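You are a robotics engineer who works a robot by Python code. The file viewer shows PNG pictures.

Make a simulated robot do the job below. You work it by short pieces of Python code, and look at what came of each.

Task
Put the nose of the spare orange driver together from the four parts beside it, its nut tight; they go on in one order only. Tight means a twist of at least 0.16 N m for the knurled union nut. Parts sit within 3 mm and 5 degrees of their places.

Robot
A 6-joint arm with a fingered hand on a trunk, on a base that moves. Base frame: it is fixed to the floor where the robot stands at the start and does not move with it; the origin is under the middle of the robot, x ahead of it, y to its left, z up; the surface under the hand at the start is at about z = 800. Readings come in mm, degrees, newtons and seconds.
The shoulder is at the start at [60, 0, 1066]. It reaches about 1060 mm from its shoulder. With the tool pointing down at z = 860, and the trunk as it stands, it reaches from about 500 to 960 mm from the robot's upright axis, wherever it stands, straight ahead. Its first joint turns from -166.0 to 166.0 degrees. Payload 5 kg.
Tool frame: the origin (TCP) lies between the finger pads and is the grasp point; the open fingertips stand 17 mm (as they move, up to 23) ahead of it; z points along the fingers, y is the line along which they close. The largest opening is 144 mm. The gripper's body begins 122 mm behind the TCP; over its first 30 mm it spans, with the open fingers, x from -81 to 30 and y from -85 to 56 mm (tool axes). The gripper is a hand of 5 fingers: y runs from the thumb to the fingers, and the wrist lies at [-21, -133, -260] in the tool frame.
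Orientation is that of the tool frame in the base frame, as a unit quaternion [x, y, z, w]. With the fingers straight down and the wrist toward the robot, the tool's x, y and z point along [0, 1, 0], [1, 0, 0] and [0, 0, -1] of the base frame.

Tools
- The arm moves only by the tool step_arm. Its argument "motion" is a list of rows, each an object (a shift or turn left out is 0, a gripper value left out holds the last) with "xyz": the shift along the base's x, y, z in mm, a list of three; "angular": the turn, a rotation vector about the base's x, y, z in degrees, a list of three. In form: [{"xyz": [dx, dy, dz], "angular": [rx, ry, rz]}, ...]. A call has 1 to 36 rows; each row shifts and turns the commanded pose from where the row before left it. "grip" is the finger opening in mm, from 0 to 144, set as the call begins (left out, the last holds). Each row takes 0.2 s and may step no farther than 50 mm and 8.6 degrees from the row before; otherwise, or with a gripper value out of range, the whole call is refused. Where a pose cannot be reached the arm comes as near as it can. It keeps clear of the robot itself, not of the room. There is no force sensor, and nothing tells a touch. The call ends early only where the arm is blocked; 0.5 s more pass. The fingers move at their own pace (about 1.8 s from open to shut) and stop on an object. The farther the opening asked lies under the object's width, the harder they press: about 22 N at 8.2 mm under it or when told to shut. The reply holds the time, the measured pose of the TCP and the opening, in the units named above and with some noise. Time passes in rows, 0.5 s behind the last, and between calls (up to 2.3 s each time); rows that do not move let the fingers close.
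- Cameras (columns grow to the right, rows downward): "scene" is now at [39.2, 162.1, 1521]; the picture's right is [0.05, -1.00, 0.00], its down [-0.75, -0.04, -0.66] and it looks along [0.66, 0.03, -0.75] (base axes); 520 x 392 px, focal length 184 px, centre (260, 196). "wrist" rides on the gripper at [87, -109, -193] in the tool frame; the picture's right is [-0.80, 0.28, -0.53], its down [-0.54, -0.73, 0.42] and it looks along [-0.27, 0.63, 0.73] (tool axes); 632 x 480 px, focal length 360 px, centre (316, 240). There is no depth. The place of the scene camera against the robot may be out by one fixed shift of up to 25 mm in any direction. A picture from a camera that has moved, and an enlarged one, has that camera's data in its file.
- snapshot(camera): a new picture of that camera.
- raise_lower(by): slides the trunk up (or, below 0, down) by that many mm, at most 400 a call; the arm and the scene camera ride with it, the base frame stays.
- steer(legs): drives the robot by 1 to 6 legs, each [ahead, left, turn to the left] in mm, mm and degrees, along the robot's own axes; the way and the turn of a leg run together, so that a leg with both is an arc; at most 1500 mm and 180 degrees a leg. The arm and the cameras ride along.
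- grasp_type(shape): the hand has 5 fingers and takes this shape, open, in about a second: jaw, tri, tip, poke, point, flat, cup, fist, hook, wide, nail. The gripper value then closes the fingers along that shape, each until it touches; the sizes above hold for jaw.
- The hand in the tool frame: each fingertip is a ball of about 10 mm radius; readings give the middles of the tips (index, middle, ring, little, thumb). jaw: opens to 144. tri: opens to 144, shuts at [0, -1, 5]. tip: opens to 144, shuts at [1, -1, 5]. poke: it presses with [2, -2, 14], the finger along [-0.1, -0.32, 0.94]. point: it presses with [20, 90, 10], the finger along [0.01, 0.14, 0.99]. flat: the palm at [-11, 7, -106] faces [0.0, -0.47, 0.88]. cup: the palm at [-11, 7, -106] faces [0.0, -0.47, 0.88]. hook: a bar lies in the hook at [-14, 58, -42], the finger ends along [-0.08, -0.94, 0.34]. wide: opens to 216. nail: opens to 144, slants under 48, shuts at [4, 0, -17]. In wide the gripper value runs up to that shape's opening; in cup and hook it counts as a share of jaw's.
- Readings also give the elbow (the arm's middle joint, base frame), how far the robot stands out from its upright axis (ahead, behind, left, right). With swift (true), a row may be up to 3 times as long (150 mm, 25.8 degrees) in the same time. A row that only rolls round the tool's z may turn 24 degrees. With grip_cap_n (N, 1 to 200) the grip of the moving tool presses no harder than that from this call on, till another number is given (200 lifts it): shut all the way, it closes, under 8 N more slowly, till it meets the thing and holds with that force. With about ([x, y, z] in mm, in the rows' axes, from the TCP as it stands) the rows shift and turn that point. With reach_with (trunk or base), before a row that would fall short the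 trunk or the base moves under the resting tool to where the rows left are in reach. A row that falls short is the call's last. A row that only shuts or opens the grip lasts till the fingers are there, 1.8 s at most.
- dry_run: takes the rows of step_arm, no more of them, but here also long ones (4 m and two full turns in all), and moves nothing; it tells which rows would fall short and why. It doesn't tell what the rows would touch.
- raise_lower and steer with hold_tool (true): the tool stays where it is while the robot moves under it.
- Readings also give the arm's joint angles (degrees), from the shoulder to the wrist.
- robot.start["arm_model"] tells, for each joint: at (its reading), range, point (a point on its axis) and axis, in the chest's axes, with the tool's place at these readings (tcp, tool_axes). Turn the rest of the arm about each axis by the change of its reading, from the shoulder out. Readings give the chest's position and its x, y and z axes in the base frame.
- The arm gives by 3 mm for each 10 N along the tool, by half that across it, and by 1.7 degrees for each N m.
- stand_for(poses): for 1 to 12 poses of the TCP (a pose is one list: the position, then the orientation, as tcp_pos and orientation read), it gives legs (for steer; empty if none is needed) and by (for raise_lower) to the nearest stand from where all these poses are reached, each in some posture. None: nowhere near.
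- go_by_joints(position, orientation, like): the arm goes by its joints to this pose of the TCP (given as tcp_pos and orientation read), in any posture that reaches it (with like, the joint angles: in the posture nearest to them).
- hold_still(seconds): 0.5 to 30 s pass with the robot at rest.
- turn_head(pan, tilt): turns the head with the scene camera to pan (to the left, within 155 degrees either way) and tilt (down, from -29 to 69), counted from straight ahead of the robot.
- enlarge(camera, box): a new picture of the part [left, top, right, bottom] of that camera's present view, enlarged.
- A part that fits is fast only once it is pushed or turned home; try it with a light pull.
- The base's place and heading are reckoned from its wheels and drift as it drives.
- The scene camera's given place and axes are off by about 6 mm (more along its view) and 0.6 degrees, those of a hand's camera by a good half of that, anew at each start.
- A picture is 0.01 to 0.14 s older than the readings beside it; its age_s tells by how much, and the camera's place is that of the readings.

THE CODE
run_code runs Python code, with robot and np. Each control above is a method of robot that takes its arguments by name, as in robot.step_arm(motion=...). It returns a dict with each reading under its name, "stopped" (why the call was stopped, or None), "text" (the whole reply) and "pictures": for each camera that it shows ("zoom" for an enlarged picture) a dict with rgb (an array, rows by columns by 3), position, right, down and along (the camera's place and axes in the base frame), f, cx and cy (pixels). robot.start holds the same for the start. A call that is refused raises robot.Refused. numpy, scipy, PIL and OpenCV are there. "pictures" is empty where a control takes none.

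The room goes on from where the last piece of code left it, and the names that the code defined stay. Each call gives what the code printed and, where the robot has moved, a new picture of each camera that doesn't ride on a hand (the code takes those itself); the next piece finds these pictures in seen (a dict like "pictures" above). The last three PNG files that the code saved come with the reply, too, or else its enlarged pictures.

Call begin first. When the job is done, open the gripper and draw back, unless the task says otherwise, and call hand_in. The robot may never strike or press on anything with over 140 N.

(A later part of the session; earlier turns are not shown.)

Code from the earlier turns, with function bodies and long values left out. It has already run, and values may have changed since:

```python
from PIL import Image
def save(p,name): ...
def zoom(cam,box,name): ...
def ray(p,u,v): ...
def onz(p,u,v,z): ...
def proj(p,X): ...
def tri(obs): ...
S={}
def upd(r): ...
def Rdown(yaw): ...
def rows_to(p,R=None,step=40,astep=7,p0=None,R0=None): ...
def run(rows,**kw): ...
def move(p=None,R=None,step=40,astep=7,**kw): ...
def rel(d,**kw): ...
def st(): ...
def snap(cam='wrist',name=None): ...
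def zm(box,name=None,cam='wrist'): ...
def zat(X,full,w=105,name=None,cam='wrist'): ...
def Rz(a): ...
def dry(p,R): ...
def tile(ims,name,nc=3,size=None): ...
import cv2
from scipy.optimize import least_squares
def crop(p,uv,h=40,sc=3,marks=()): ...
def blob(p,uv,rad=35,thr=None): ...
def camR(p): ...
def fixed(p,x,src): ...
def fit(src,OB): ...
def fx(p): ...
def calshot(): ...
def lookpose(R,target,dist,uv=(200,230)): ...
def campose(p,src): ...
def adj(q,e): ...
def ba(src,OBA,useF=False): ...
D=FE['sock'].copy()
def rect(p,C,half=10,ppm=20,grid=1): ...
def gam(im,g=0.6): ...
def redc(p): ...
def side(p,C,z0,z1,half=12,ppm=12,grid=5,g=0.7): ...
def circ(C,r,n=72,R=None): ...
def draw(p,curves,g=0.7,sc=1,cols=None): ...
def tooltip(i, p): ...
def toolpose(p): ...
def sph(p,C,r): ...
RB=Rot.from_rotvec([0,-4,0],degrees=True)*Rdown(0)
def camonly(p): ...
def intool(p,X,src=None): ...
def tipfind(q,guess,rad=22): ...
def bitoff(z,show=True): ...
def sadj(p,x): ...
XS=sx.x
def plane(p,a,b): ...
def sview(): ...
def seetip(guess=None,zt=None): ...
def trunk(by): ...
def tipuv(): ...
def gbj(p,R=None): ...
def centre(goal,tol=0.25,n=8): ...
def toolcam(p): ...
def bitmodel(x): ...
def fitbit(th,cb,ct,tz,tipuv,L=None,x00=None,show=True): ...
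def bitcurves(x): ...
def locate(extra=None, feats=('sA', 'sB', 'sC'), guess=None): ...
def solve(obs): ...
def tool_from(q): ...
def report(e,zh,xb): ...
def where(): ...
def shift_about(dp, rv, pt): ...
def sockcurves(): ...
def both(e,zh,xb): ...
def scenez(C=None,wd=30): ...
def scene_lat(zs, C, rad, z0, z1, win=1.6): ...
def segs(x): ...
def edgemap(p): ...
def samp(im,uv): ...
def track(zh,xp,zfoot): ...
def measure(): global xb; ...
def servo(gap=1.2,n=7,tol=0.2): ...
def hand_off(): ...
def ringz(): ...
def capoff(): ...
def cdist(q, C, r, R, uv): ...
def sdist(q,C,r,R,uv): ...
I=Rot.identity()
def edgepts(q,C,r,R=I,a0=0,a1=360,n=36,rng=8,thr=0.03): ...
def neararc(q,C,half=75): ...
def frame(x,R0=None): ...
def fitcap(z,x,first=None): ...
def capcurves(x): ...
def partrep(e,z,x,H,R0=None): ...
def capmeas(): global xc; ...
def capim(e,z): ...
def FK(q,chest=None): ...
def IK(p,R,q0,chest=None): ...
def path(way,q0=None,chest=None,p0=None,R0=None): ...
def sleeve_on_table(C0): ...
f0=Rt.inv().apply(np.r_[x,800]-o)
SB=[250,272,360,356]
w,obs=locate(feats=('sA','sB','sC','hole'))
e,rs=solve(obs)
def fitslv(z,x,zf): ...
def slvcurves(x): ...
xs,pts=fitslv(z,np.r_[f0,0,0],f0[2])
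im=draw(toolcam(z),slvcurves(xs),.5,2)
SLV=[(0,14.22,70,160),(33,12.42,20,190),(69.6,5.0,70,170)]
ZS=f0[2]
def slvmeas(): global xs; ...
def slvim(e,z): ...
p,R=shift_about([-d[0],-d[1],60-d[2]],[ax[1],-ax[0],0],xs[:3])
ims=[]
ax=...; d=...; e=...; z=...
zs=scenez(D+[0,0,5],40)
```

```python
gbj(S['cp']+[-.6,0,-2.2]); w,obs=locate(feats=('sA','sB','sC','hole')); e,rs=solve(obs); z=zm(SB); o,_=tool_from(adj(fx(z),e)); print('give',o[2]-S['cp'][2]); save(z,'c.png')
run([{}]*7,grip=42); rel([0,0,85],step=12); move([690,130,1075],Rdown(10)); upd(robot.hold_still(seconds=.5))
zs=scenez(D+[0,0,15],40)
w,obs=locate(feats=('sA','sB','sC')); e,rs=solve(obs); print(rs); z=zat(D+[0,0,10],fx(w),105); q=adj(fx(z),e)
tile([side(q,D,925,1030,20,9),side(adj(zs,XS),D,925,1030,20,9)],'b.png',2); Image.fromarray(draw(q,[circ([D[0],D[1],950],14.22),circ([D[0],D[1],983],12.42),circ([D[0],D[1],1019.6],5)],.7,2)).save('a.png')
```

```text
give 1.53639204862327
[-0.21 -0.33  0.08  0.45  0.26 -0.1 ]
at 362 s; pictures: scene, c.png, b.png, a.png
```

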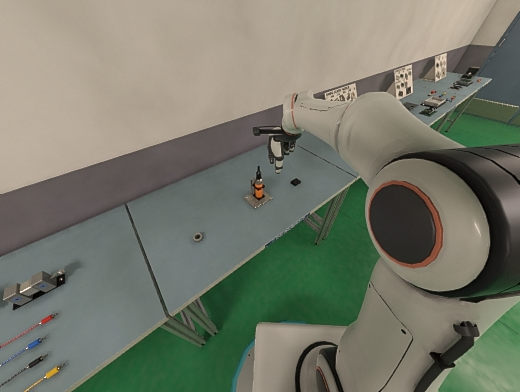

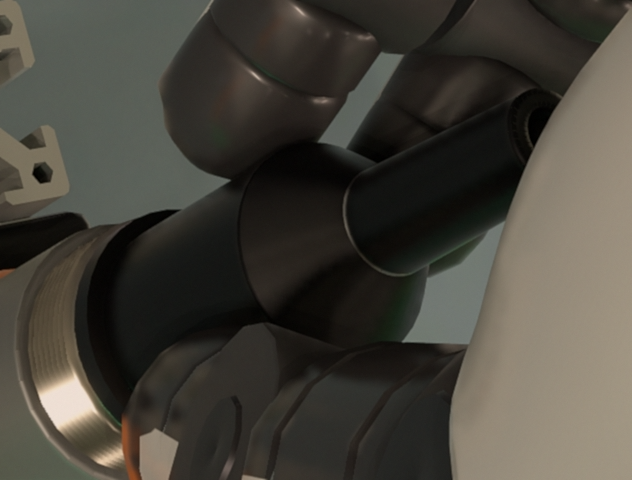

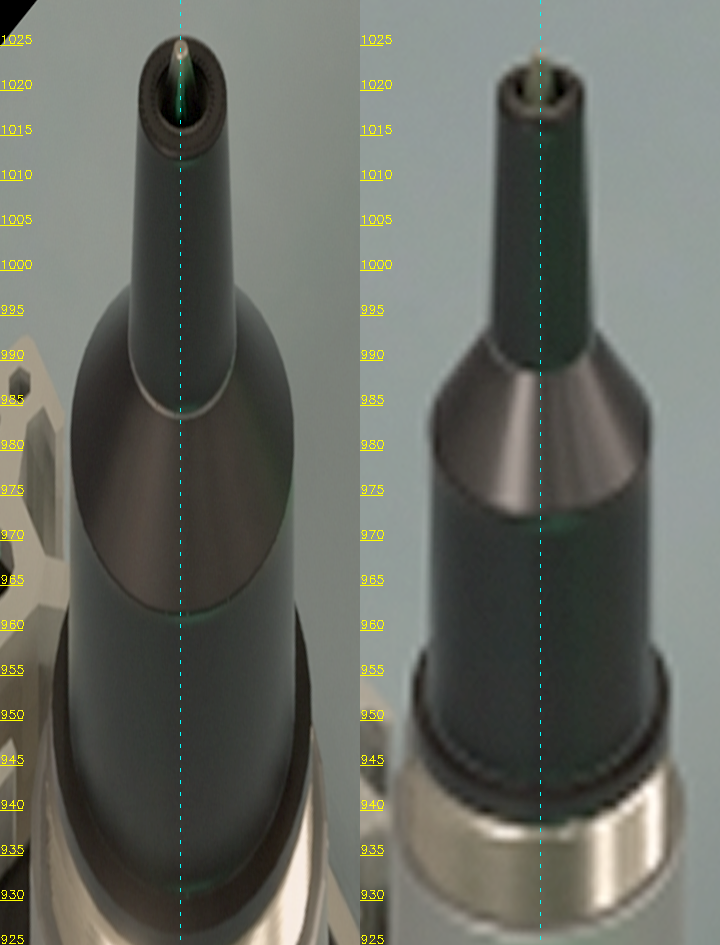

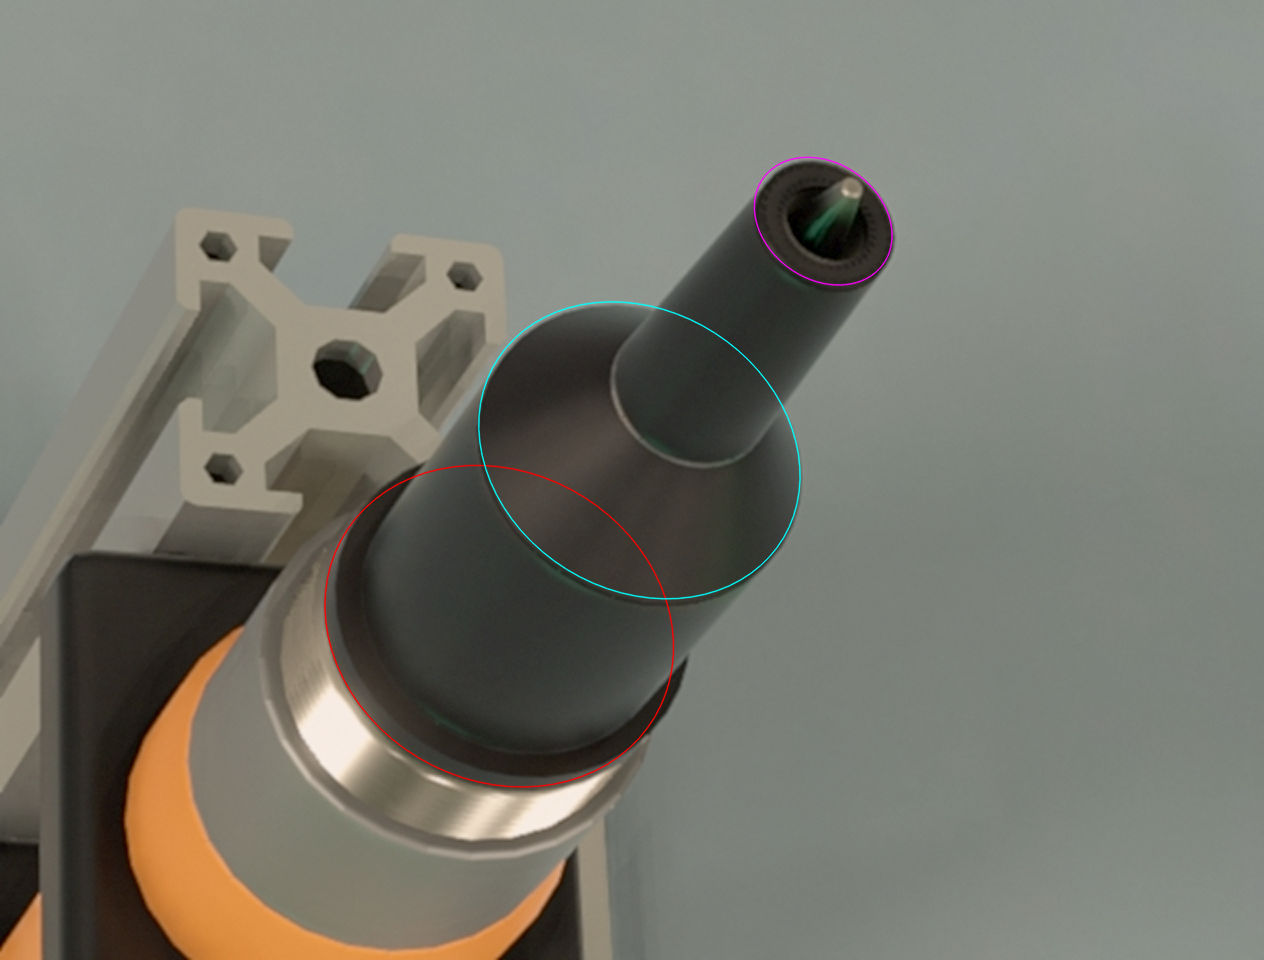

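```python
N=np.array([503.,469,812])
P3=[(np.array([N[0],N[1],0])+Rz(y).apply(o),Rz(y)*RB) for y,o in [(15,(-30,-40,880)),(-20,(-70,-60,880))]]
path([(np.array([560,330,1075.]),Rz(15)*RB),(P3[0][0]+[0,0,190],P3[0][1]),P3[0],P3[1]])
move([560,330,1075.],Rz(15)*RB); move(P3[0][0]+[0,0,190],P3[0][1])
NV=[]
for p,R in P3:
    move(p,R,step=25); upd(robot.hold_still(seconds=.7)); w=snap(); st()
    NV.append(dict(full=w,all=zat([N[0],N[1],808],fx(w),90)))
qn=[fx(b['all']) for b in NV]
Image.fromarray(draw(qn[0],[],.7,2)).save('a.png');Image.fromarray(draw(qn[1],[],.7,2)).save('b.png')
```

```text
[ 560.  330. 1075.] [-37.   1.   0. 107. -36.  41.  28.] err 0.0 min|q6| 39
[ 484.  423. 1070.] [-52.   3.   0. 106. -49.  49.  46.] err 0.0 min|q6| 43
[484. 423. 880.] [-52.  17.   0. 118. -76.  29.  88.] err 0.0 min|q6| 29
[417. 437. 880.] [-66.  24.   0. 108. -69.  68. 100.] err 0.0 min|q6| 37
cmd [484.37 422.6  880.  ] meas [482.7 421.6 878. ] dp [-1.67 -1.   -2.  ] dR [-0.13  0.14 -0.21] open 40.7 q [-52.1, 17.4, 0.0, 118.1, -75.7, 29.3, 88.7] chestz 1069.0 t 367.9
cmd [416.7  436.56 880.  ] meas [417.  436.  879.3] dp [ 0.3  -0.56 -0.7 ] dR [ 0.11 -0.05  0.21] open 40.7 q [-66.1, 23.8, 0.0, 108.3, -69.6, 67.1, 100.4] chestz 1068.1 t 370.0
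at 370 s; pictures: scene, a.png, b.png
```

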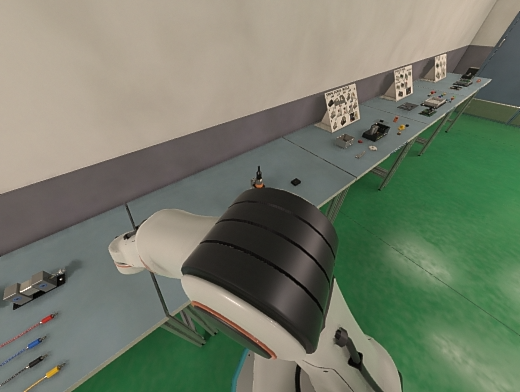

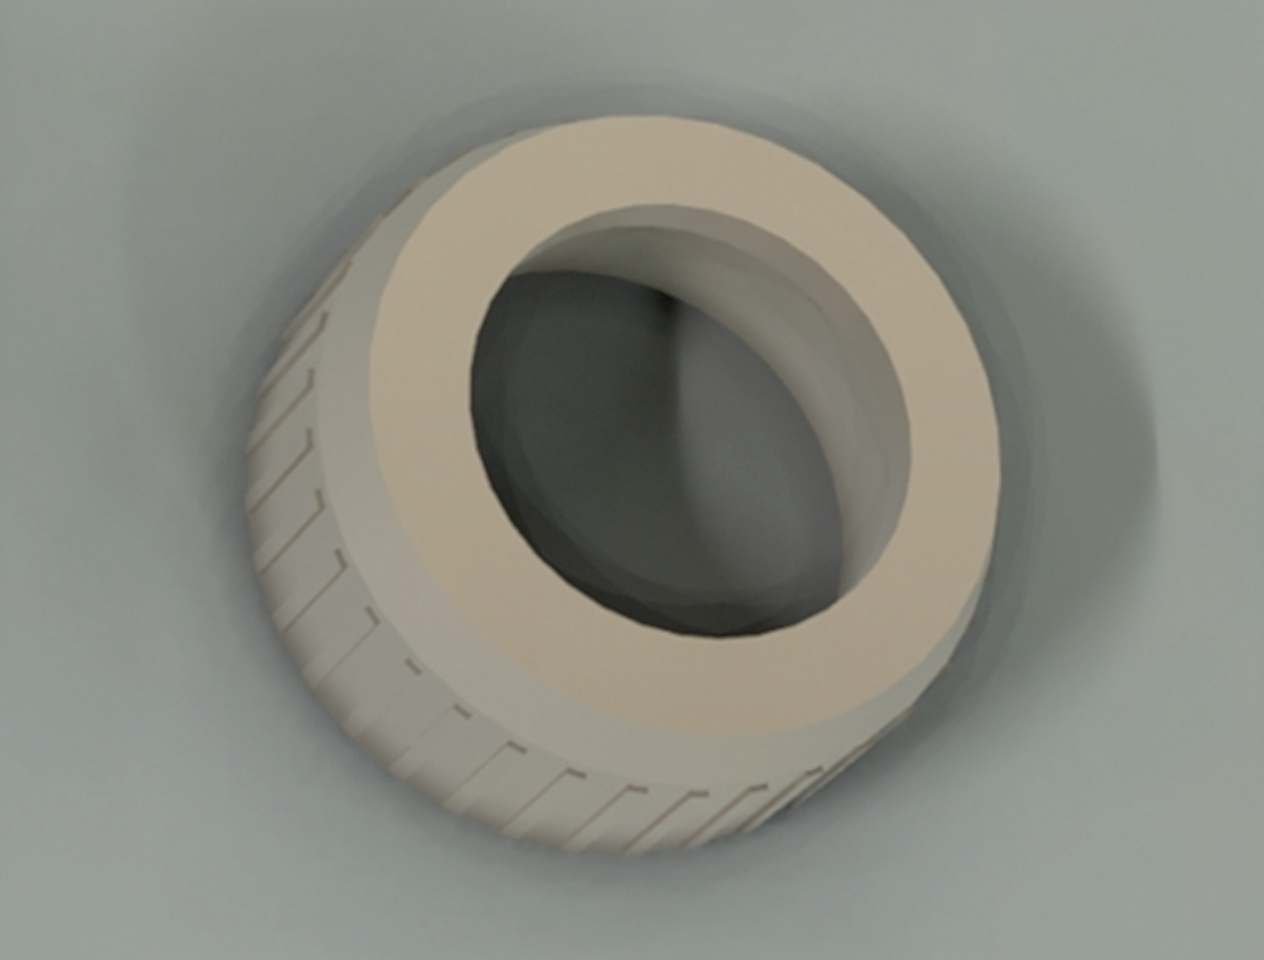

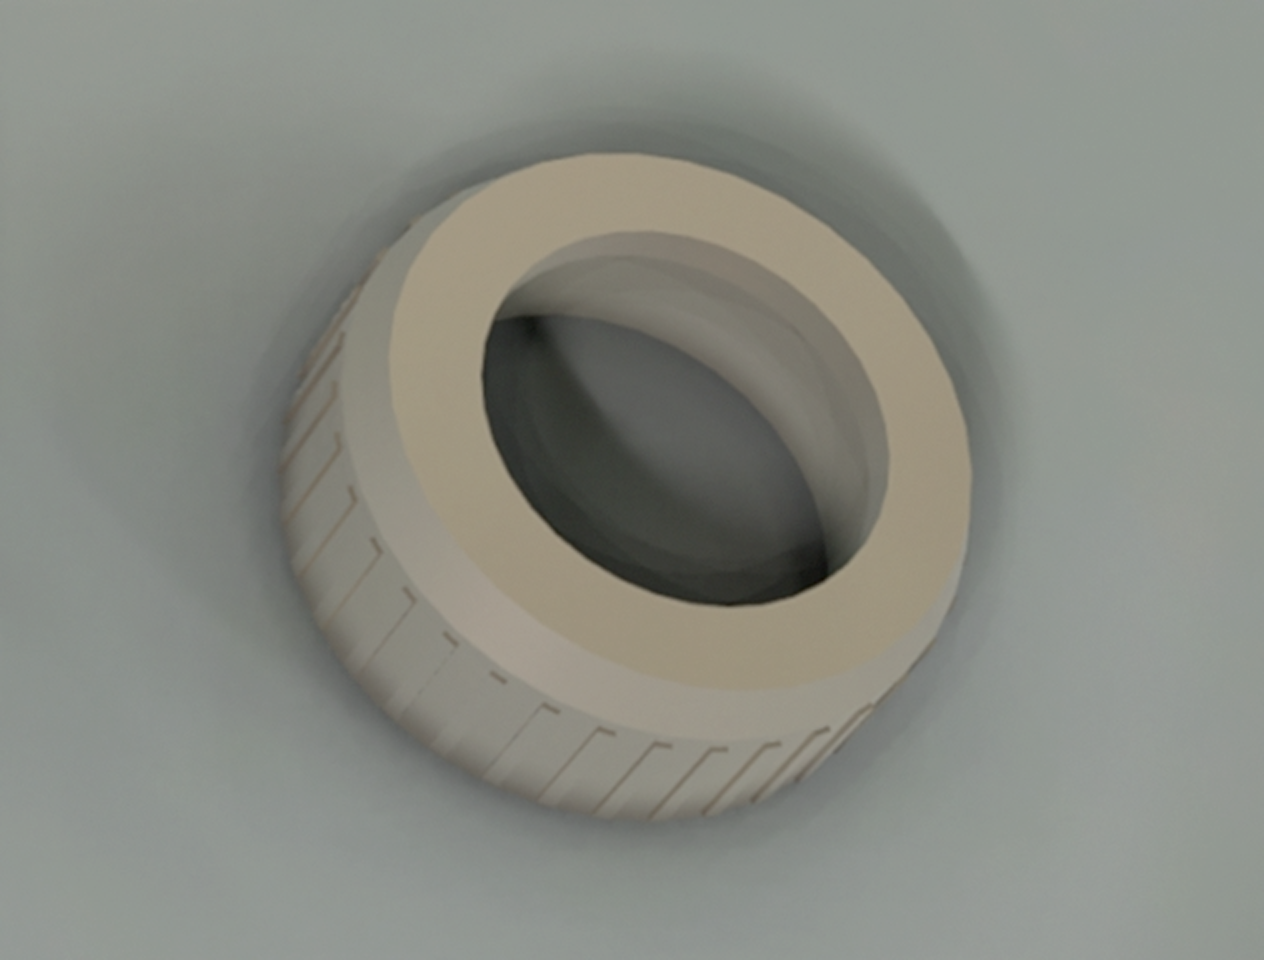

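```python
man=[dict(top=[(640,115),(850,185),(1000,465),(935,650),(740,733),(490,640),(370,385),(430,210)],hole=[(660,204),(830,275),(911,450),(840,597),(720,638),(545,560),(470,390),(510,277)],ch=[(317,400),(345,540),(450,685),(600,772),(730,784)],base=[(247,490),(282,632),(400,780),(510,838),(625,856),(740,832)],inb=[(560,271),(675,298),(780,380),(843,530)],lip=[(650,226),(790,285),(880,420)]),
     dict(top=[(620,153),(810,215),(972,490),(920,630),(750,690),(540,620),(389,365),(440,220)],hole=[(640,231),(800,290),(889,455),(830,578),(735,605),(570,545),(482,372),(510,290)],ch=[(341,385),(380,520),(490,655),(620,728),(730,741)],base=[(281,480),(325,630),(440,755),(545,805),(655,821),(755,803)],inb=[(545,315),(660,345),(770,425),(828,560)],lip=[(630,255),(780,310),(865,430)])]
NF=[]
for q,m in zip(qn,man):
    pts={k:np.array(v,float)/2 for k,v in m.items()}
    def cs(x): return dict(top=(np.r_[x[:2],x[2]],x[3]),hole=(np.r_[x[:2],x[2]],x[4]),ch=(np.r_[x[:2],x[5]],x[6]),base=(np.r_[x[:2],800],x[6]+.15),inb=(np.r_[x[:2],800],x[7]),lip=(np.r_[x[:2],x[8]],x[4]))
    s=least_squares(lambda x:[cdist(q,*cs(x)[k],I,u) for k in pts for u in pts[k]],np.array([503,469,816,19,13,813,20,15.5,813]),loss='soft_l1',f_scale=.05); x=s.x
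    print(x,np.abs(s.fun).mean()); NF.append(x)
Image.fromarray(draw(q,[circ(*v) for v in cs(x).values()],.7,2)).save('a.png')
```

```text
[504.59 468.85 814.85  18.51  12.9  811.09  20.    15.42 811.53] 0.052252136069603564
[504.16 467.92 814.7   18.52  12.95 810.99  20.01  15.31 812.  ] 0.08572106354693113
at 370 s; pictures: a.png
```

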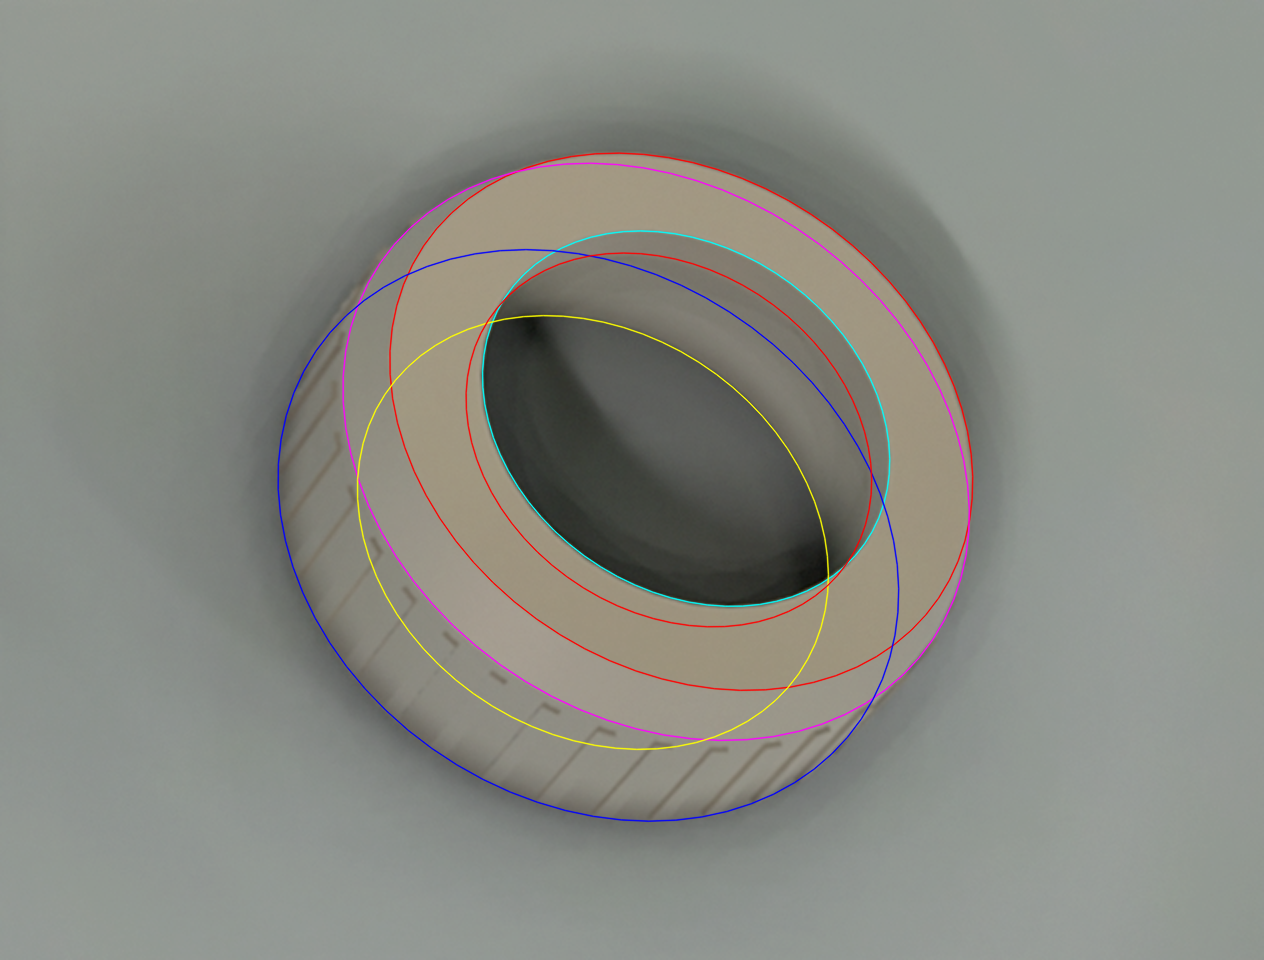

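```python
N=np.array([504.4,468.4,800.]); RN=Rdown(15); GN=np.array([0.2,1.0,5.0])
run([{}]*2,grip=56)
move(np.array([N[0],N[1],870])-RN.apply(GN),RN); move(np.array([N[0],N[1],835])-RN.apply(GN),step=10); upd(robot.hold_still(seconds=.5)); st(); print(S['r']['fingertips'])
NB=[235,255,375,361]
def nut_on_table(C0):
    z=zm(NB); q=fx(z); x=np.array(C0[:2],float)
    for it,rg in enumerate((14,6,3)):
        t=np.r_[x,814.8]; Pt=edgepts(q,t,18.5,I,0,360,36,rg,.05); Ph=edgepts(q,t,12.93,I,0,360,36,rg,.05)
        x=least_squares(lambda x:[cdist(q,np.r_[x,814.8],18.5,I,u) for u in Pt]+[cdist(q,np.r_[x,814.8],12.93,I,u) for u in Ph],x,loss='cauchy',f_scale=.3).x
    o,Rt=toolpose(z); g=o+Rt.apply(GN); d=np.r_[x,800]-g; print(x,d); im=draw(q,[circ(np.r_[x,814.8],18.5),circ(np.r_[x,814.8],12.93),circ(np.r_[x,800],20.15)],.6,2)
    return d,z,x,im
d,z,x,im=nut_on_table(N)
gbj(S['cp']+[d[0],d[1],-10]); gbj(S['cp']+[0,0,-9]); d,z,x,im=nut_on_table(N); st(); Image.fromarray(im).save('a.png')
```

```text
cmd [503.49 467.95 840.  ] meas [503.7 467.  838.9] dp [ 0.21 -0.95 -1.1 ] dR [-0.16 -0.02  0.11] open 52.1 q [-52.0, 28.2, 0.0, 106.5, -65.1, 29.4, 78.4] chestz 1068.1 t 378.6
[[12.0, 37.9, 5.6], [-12.2, 38.1, 6.2], [-34.7, -10.2, -78.0], [-52.3, -11.3, -86.6], [0.4, -39.4, 4.4]]
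[503.12 468.83] [ -1.34   1.23 -34.49]
[503.67 469.1 ] [  0.56  -0.95 -16.02]
cmd [502.14 469.18 821.  ] meas [502.8 469.3 820.7] dp [ 0.66  0.12 -0.3 ] dR [-0.16 -0.02  0.11] open 52.1 q [-52.3, 30.2, 0.0, 106.6, -68.6, 28.4, 83.1] chestz 1068.1 t 379.9
at 380 s; pictures: scene, a.png
```

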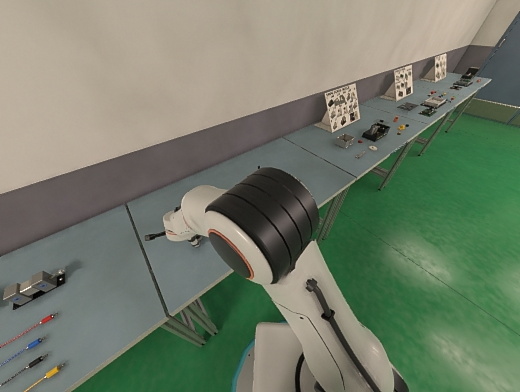

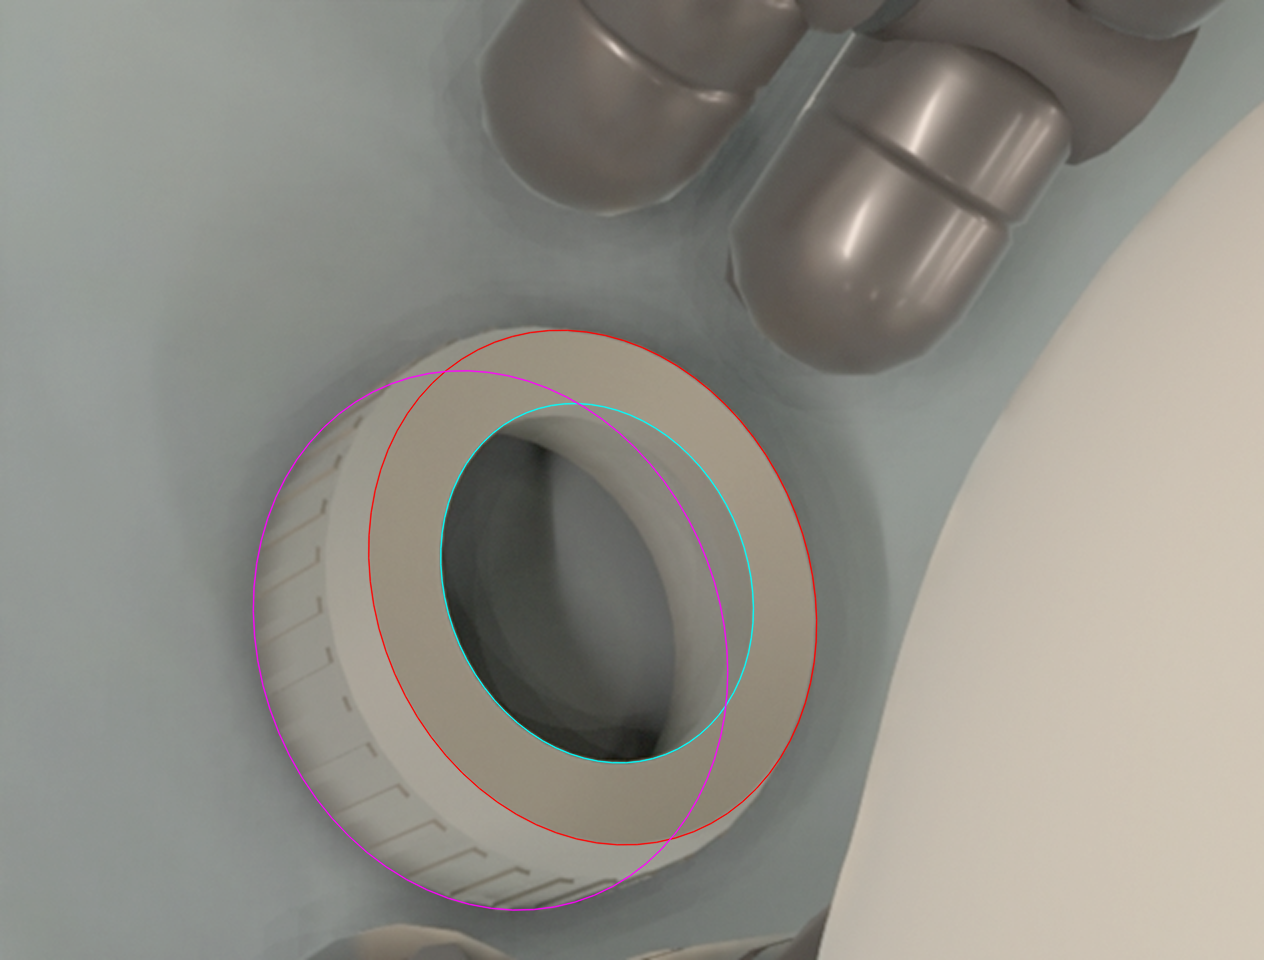

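```python
gbj(S['cp']+[.4,-.7,-2]); st(); gbj(S['cp']+[0,0,-1.6]); st(); print(S['r']['fingertips']); d,z,x,im=nut_on_table(N); ims=[gam(z['rgb'],.6)]
r=run([{}]*12,grip=0,grip_cap_n=6); print(r['opening'],r['fingertips']); d,z,x,im=nut_on_table(N); ims.append(gam(z['rgb'],.6))
o,Rt=toolpose(z); fn=Rt.inv().apply(np.r_[x,800]-o); print('foot',fn)
gbj(S['cp']+[0,0,4]); gbj(S['cp']+[0,0,10]); upd(robot.hold_still(seconds=1)); z=zm(NB); ims.append(gam(z['rgb'],.6)); print(S['r']['opening'],S['r']['fingertips'])
tile(ims,'a.png',3)
```

```text
cmd [502.54 468.48 819.  ] meas [502.3 467.5 818.5] dp [-0.24 -0.98 -0.5 ] dR [-0.16 -0.02  0.11] open 52.1 q [-52.2, 30.4, 0.0, 106.7, -69.0, 28.2, 83.6] chestz 1068.1 t 380.5
cmd [502.54 468.48 817.4 ] meas [502.1 467.4 816.9] dp [-0.44 -1.08 -0.5 ] dR [-0.16 -0.02  0.11] open 51.8 q [-52.3, 30.5, 0.0, 106.6, -69.2, 28.2, 83.8] chestz 1068.1 t 381.0
[[12.0, 37.9, 5.6], [-12.2, 38.1, 6.2], [-34.7, -10.2, -78.0], [-52.3, -11.3, -86.6], [0.4, -39.4, 4.4]]
[503.31 468.39] [ -0.13  -0.26 -12.39]
27.6 [[11.4, 24.8, 5.6], [-12.2, 26.3, 5.9], [-35.8, -7.2, -92.4], [-51.3, -8.6, -100.2], [-0.4, -26.7, 4.8]]
[502.82 468.17] [ -0.56  -0.34 -12.78]
foot [ 0.04  0.4  17.78]
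27.4 [[11.4, 24.8, 5.6], [-12.2, 26.3, 5.9], [-36.5, -6.7, -92.7], [-51.3, -8.6, -100.2], [1.0, -27.9, 4.9]]
at 386 s; pictures: scene, a.png
```

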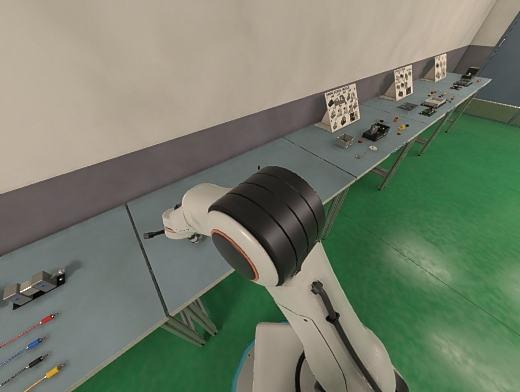

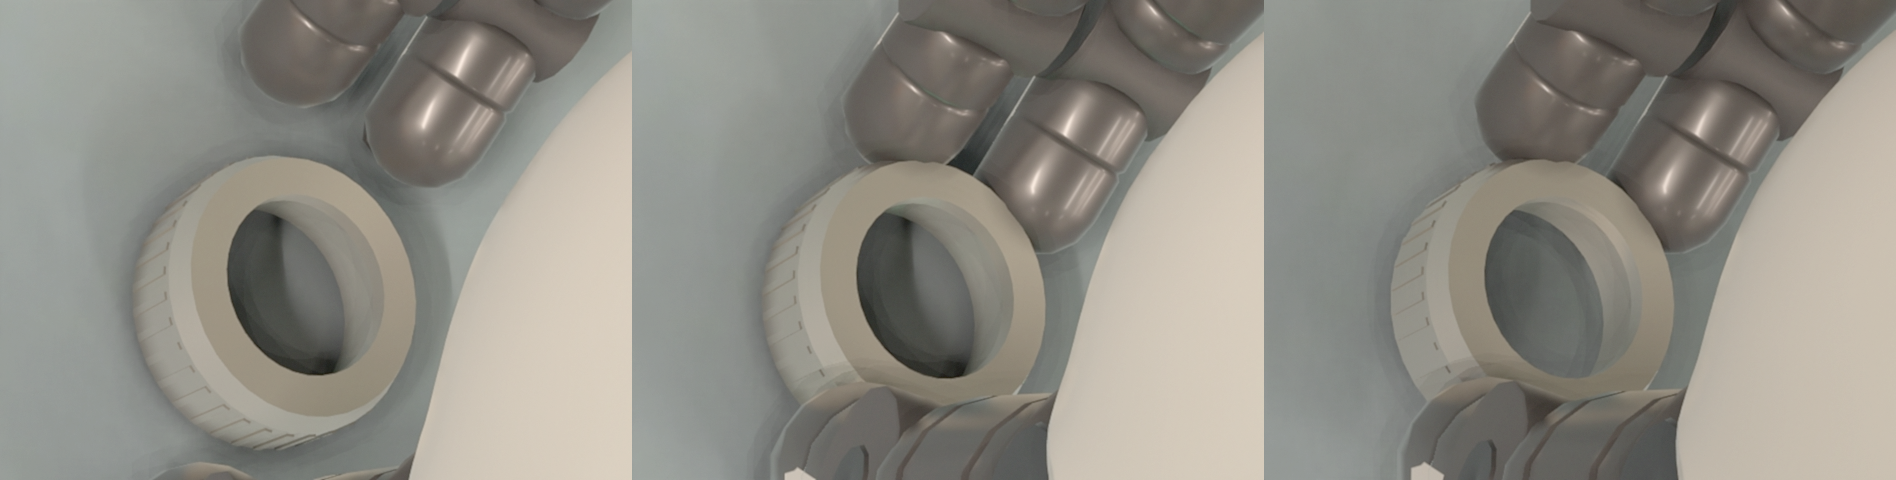

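```python
R00=Rdown(0)
NTV=[(14.8,18.5,-75,150,30),(14.8,12.93,0,359,36),(0,20.1,75,150,12)]
def fitnut(z,x,zf,use=(0,1,2),sz=1.0):
    q=toolcam(z); L=[NTV[i] for i in use]
    for rg in (10,6,3,3):
        R=frame(x,R00); P=[edgepts(q,x[:3]+R.apply([0,0,h]),r,R,a0,a1,n,rg,.04) for h,r,a0,a1,n in L]
        def res(x):
            R=frame(x,R00); return np.r_[[cdist(q,x[:3]+R.apply([0,0,h]),r,R,u)/.08 for (h,r,_,_,_),pp in zip(L,P) for u in pp],(x[2]-zf)/sz,x[3]/3,x[4]/3]
        x=least_squares(res,x,loss='cauchy').x
    return x,np.concatenate(P)
def nutcurves(x):
    R=frame(x,R00); return [circ(x[:3]+R.apply([0,0,h]),r,R=R) for h,r,_,_,_ in NTV]
NB=[248,272,360,357]
xn=np.r_[fn,0,0]
for i in range(3):
    z=zm(NB); xn,pts=fitnut(z,xn,fn[2]); print(xn); gbj(S['cp']+[0,0,6]); upd(robot.hold_still(seconds=1.5))
im=draw(toolcam(z),nutcurves(xn),.6,2)
for u in pts: cv2.circle(im,(int(u[0]*2),int(u[1]*2)),3,(0,0,255),-1)
Image.fromarray(im).save('a.png')
```

```text
[ 0.05  1.36 19.34  0.44 -1.24]
[-0.12  1.43 19.43  0.33 -1.32]
[-0.47  1.39 19.36  0.53 -1.52]
at 393 s; pictures: scene, a.png
```

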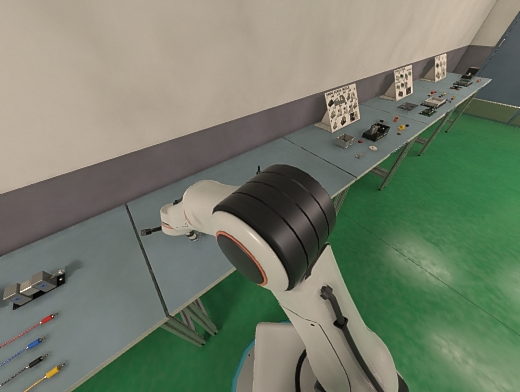

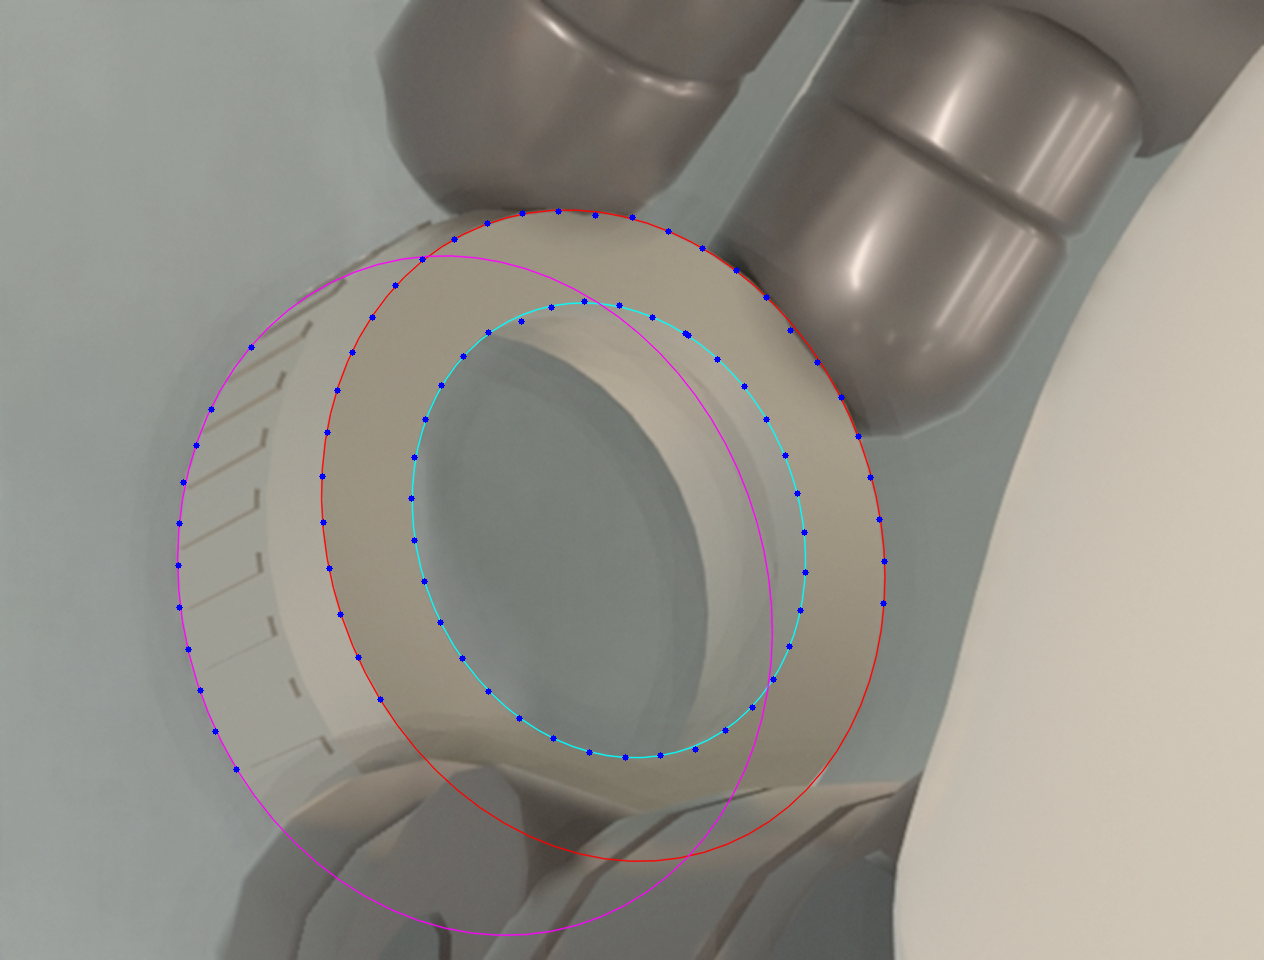

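```python
RN=Rdown(10)
move([S['cp'][0],S['cp'][1],1080],step=14); z=zm(NB); xn,pts=fitnut(z,xn,19.3); print(xn)
move(np.array([D[0],D[1],1060])-RN.apply(xn[:3]),RN,step=14); move(np.array([D[0],D[1],1035])-RN.apply(xn[:3]),step=8); upd(robot.hold_still(seconds=.5)); st()
def nutmeas(use=(0,1,2),feats=('sA','sB','sC','hole')):
    global xn
    w,obs=locate(feats=feats); e,rs=solve(obs)
    if np.abs(rs).max()>3: print('res',rs)
    z=zm(NB); xn,pts=fitnut(z,xn,xn[2],use); d,ax=partrep(e,z,xn,14.8,R00); o,_=tool_from(adj(fx(z),e)); S['give']=o[2]-S['cp'][2]; print('   in hand',xn,'give %.1f'%S['give']); return d,ax,e,z
def nutim(e,z,sc=1):
    q=adj(fx(z),e); o,Rt=tool_from(q); return draw(q,[o+Rt.apply(c) for c in nutcurves(xn)]+[np.array([D,D+[0,0,54]])],.65,sc)
d,ax,e,z=nutmeas(); Image.fromarray(nutim(e,z,2)).save('a.png')
P=np.array([D[0],D[1],957.])
qq=path([(P,Rdown(10))]); 
path([(P,Rdown(y)) for y in range(20,121,20)],qq,p0=P,R0=Rdown(10)); path([(P,Rdown(y)) for y in range(-10,-111,-20)],qq,p0=P,R0=Rdown(10))
```

```text
[ 0.11  1.58 19.66  0.97 -1.5 ]
cmd [ 753.57  205.66 1054.66] meas [ 753.7  205.4 1055.8] dp [ 0.13 -0.26  1.14] dR [-0.15 -0.18 -0.02] open 26.2 q [-16.0, 23.9, 0.0, 79.8, -17.8, 45.8, -2.7] chestz 1068.2 t 404.6
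foot [ 0.74  1.23 68.52] top [ 0.29  0.88 83.31] axis [-1.74 -1.37]
   in hand [ 0.28  1.57 19.7   1.17 -1.77] give 1.5
[755. 206. 957.] [-16.  28.   0.  88. -16.  32.   4.] err 0.0 min|q6| 32
[755. 206. 957.] [-14.  29.   0.  87.  -0.  32. -20.] err 0.0 min|q6| 32
[755. 206. 957.] [-10.  32.   0.  81.  19.  43. -61.] err 0.0 min|q6| 35
[755. 206. 957.] [ -7.  39.   0.  71.  21.  61. -88.] err 0.0 min|q6| 49
[755. 206. 957.] [  -6.   48.    0.   56.   15.   82. -109.] err 0.0 min|q6| 68
[755. 206. 957.] [  -6.   62.    0.   32.    2.  109. -130.] err 0.0 min|q6| 90
[755. 206. 957.] [  -7.   73.    0.   12.  -13.  133. -155.] err 23.2 min|q6| 125
[755. 206. 957.] [-20.  30.   0.  86. -42.  42.  41.] err 0.0 min|q6| 34
[755. 206. 957.] [-24.  34.   0.  79. -55.  59.  59.] err 0.0 min|q6| 47
[755. 206. 957.] [-26.  41.   0.  68. -62.  79.  68.] err 0.0 min|q6| 66
[755. 206. 957.] [-27.  50.   0.  52. -69. 102.  71.] err 0.0 min|q6| 87
[755. 206. 957.] [-27.  71.   0.  15. -89. 140.  55.] err 0.0 min|q6| 111
[755. 206. 957.] [-25.  73.   0.  12. -98. 158.  57.] err 30.3 min|q6| 148
at 405 s; pictures: scene, a.png
```

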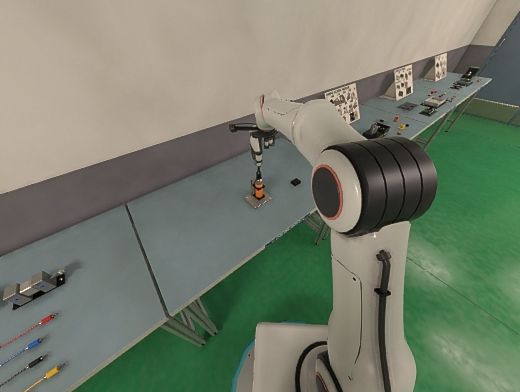

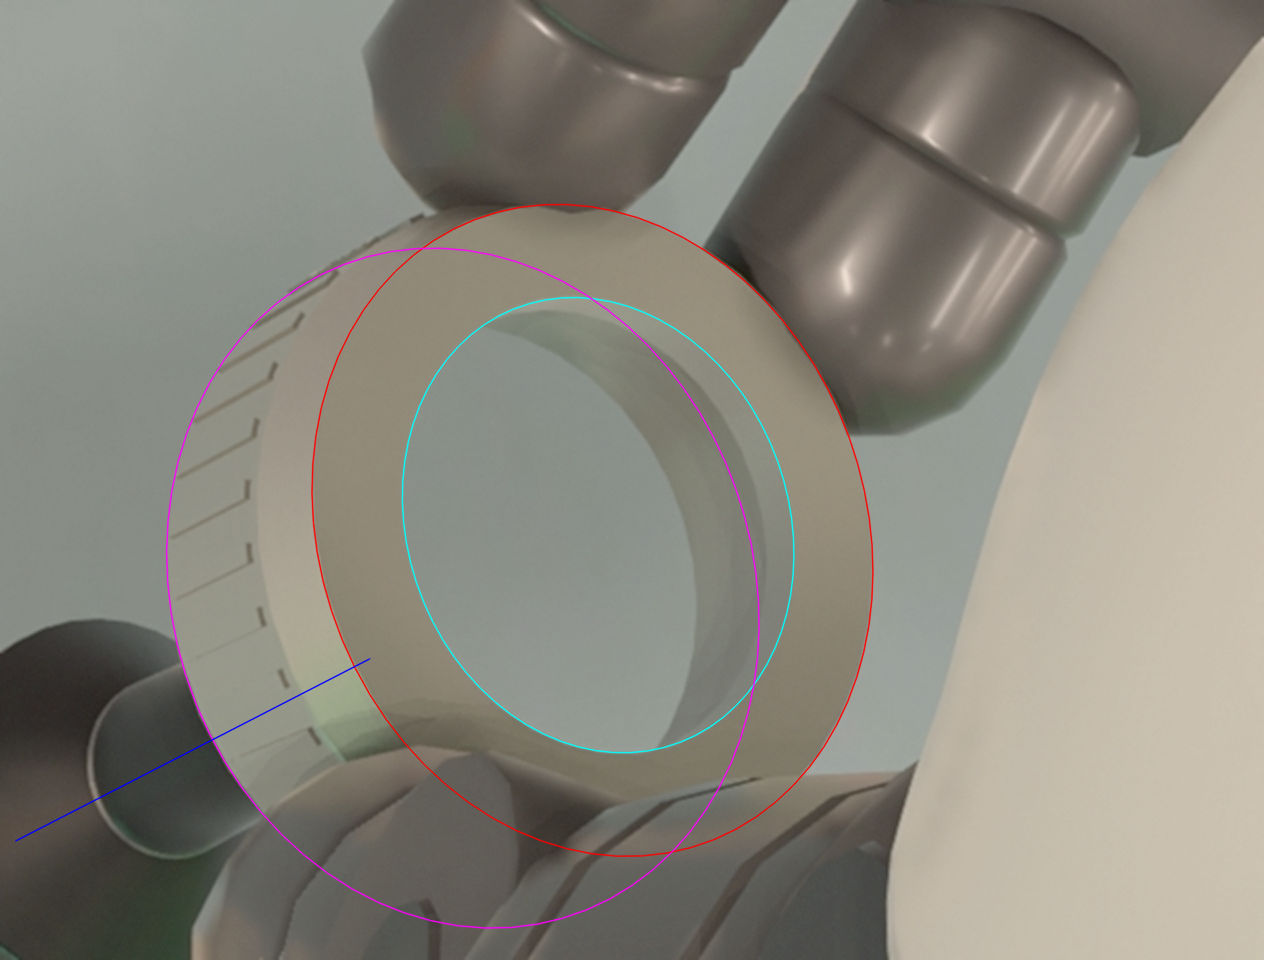

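```python
p,R=shift_about([-d[0],-d[1],50-d[2]],[ax[1],-ax[0],0],xn[:3]); gbj(p,R); ims=[]
NTV=[(14.8,18.5,10,150,24),(14.8,12.93,30,200,24),(0,20.1,75,150,12)]
for h in (32,18,9,4,0,-5,-10,-14):
    d,ax,e,z=nutmeas(); ims.append(nutim(e,z))
    if np.hypot(*d[:2])>2.5 or S['give']>2.5: break
    gbj(S['cp']+[-.7*d[0],-.7*d[1],h-d[2]])
d,ax,e,z=nutmeas(); ims.append(nutim(e,z))
tile(ims[-6:],'a.png',3)
zs=scenez(D+[0,0,-5],40); Image.fromarray(draw(adj(zs,XS),[],.6,2)).save('b.png')
```

```text
foot [-1.15 -0.25 49.15] top [-1.04 -0.26 63.95] axis [ 0.39 -0.01]
   in hand [ 0.26  1.46 19.65  1.05 -1.44] give 0.6
foot [ 0.01 -0.39 31.38] top [ 0.15 -0.36 46.18] axis [0.52 0.11]
   in hand [ 0.3   1.29 19.38  0.94 -1.36] give -0.3
foot [ 0.24  0.47 18.32] top [ 0.4   0.51 33.12] axis [0.61 0.18]
   in hand [ 0.3   1.28 19.39  0.93 -1.27] give -0.0
foot [-0.19 -0.46  9.2 ] top [-0.06 -0.47 24.  ] axis [ 0.5  -0.06]
   in hand [ 0.33  1.34 19.47  1.11 -1.34] give 0.3
foot [ 0.26 -0.37  4.  ] top [ 0.38 -0.41 18.8 ] axis [ 0.48 -0.16]
   in hand [ 0.23  1.6  19.9   1.21 -1.42] give 0.7
foot [ 0.35  0.53 -0.64] top [ 0.46  0.41 14.16] axis [ 0.43 -0.45]
   in hand [ 0.28  1.67 20.07  1.52 -1.47] give 0.2
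foot [ 0.03  0.26 -4.82] top [0.07 0.15 9.98] axis [ 0.16 -0.43]
   in hand [ 0.21  1.79 20.15  1.45 -1.77] give 0.5
foot [  0.47  -0.24 -10.71] top [ 0.48 -0.35  4.09] axis [ 0.02 -0.42]
   in hand [ 0.05  2.1  20.62  1.38 -1.96] give 0.3
foot [  0.18  -0.48 -13.26] top [ 0.16 -0.62  1.53] axis [-0.07 -0.55]
   in hand [ 0.07  2.12 20.65  1.49 -2.  ] give 1.0
at 411 s; pictures: scene, a.png, b.png
```

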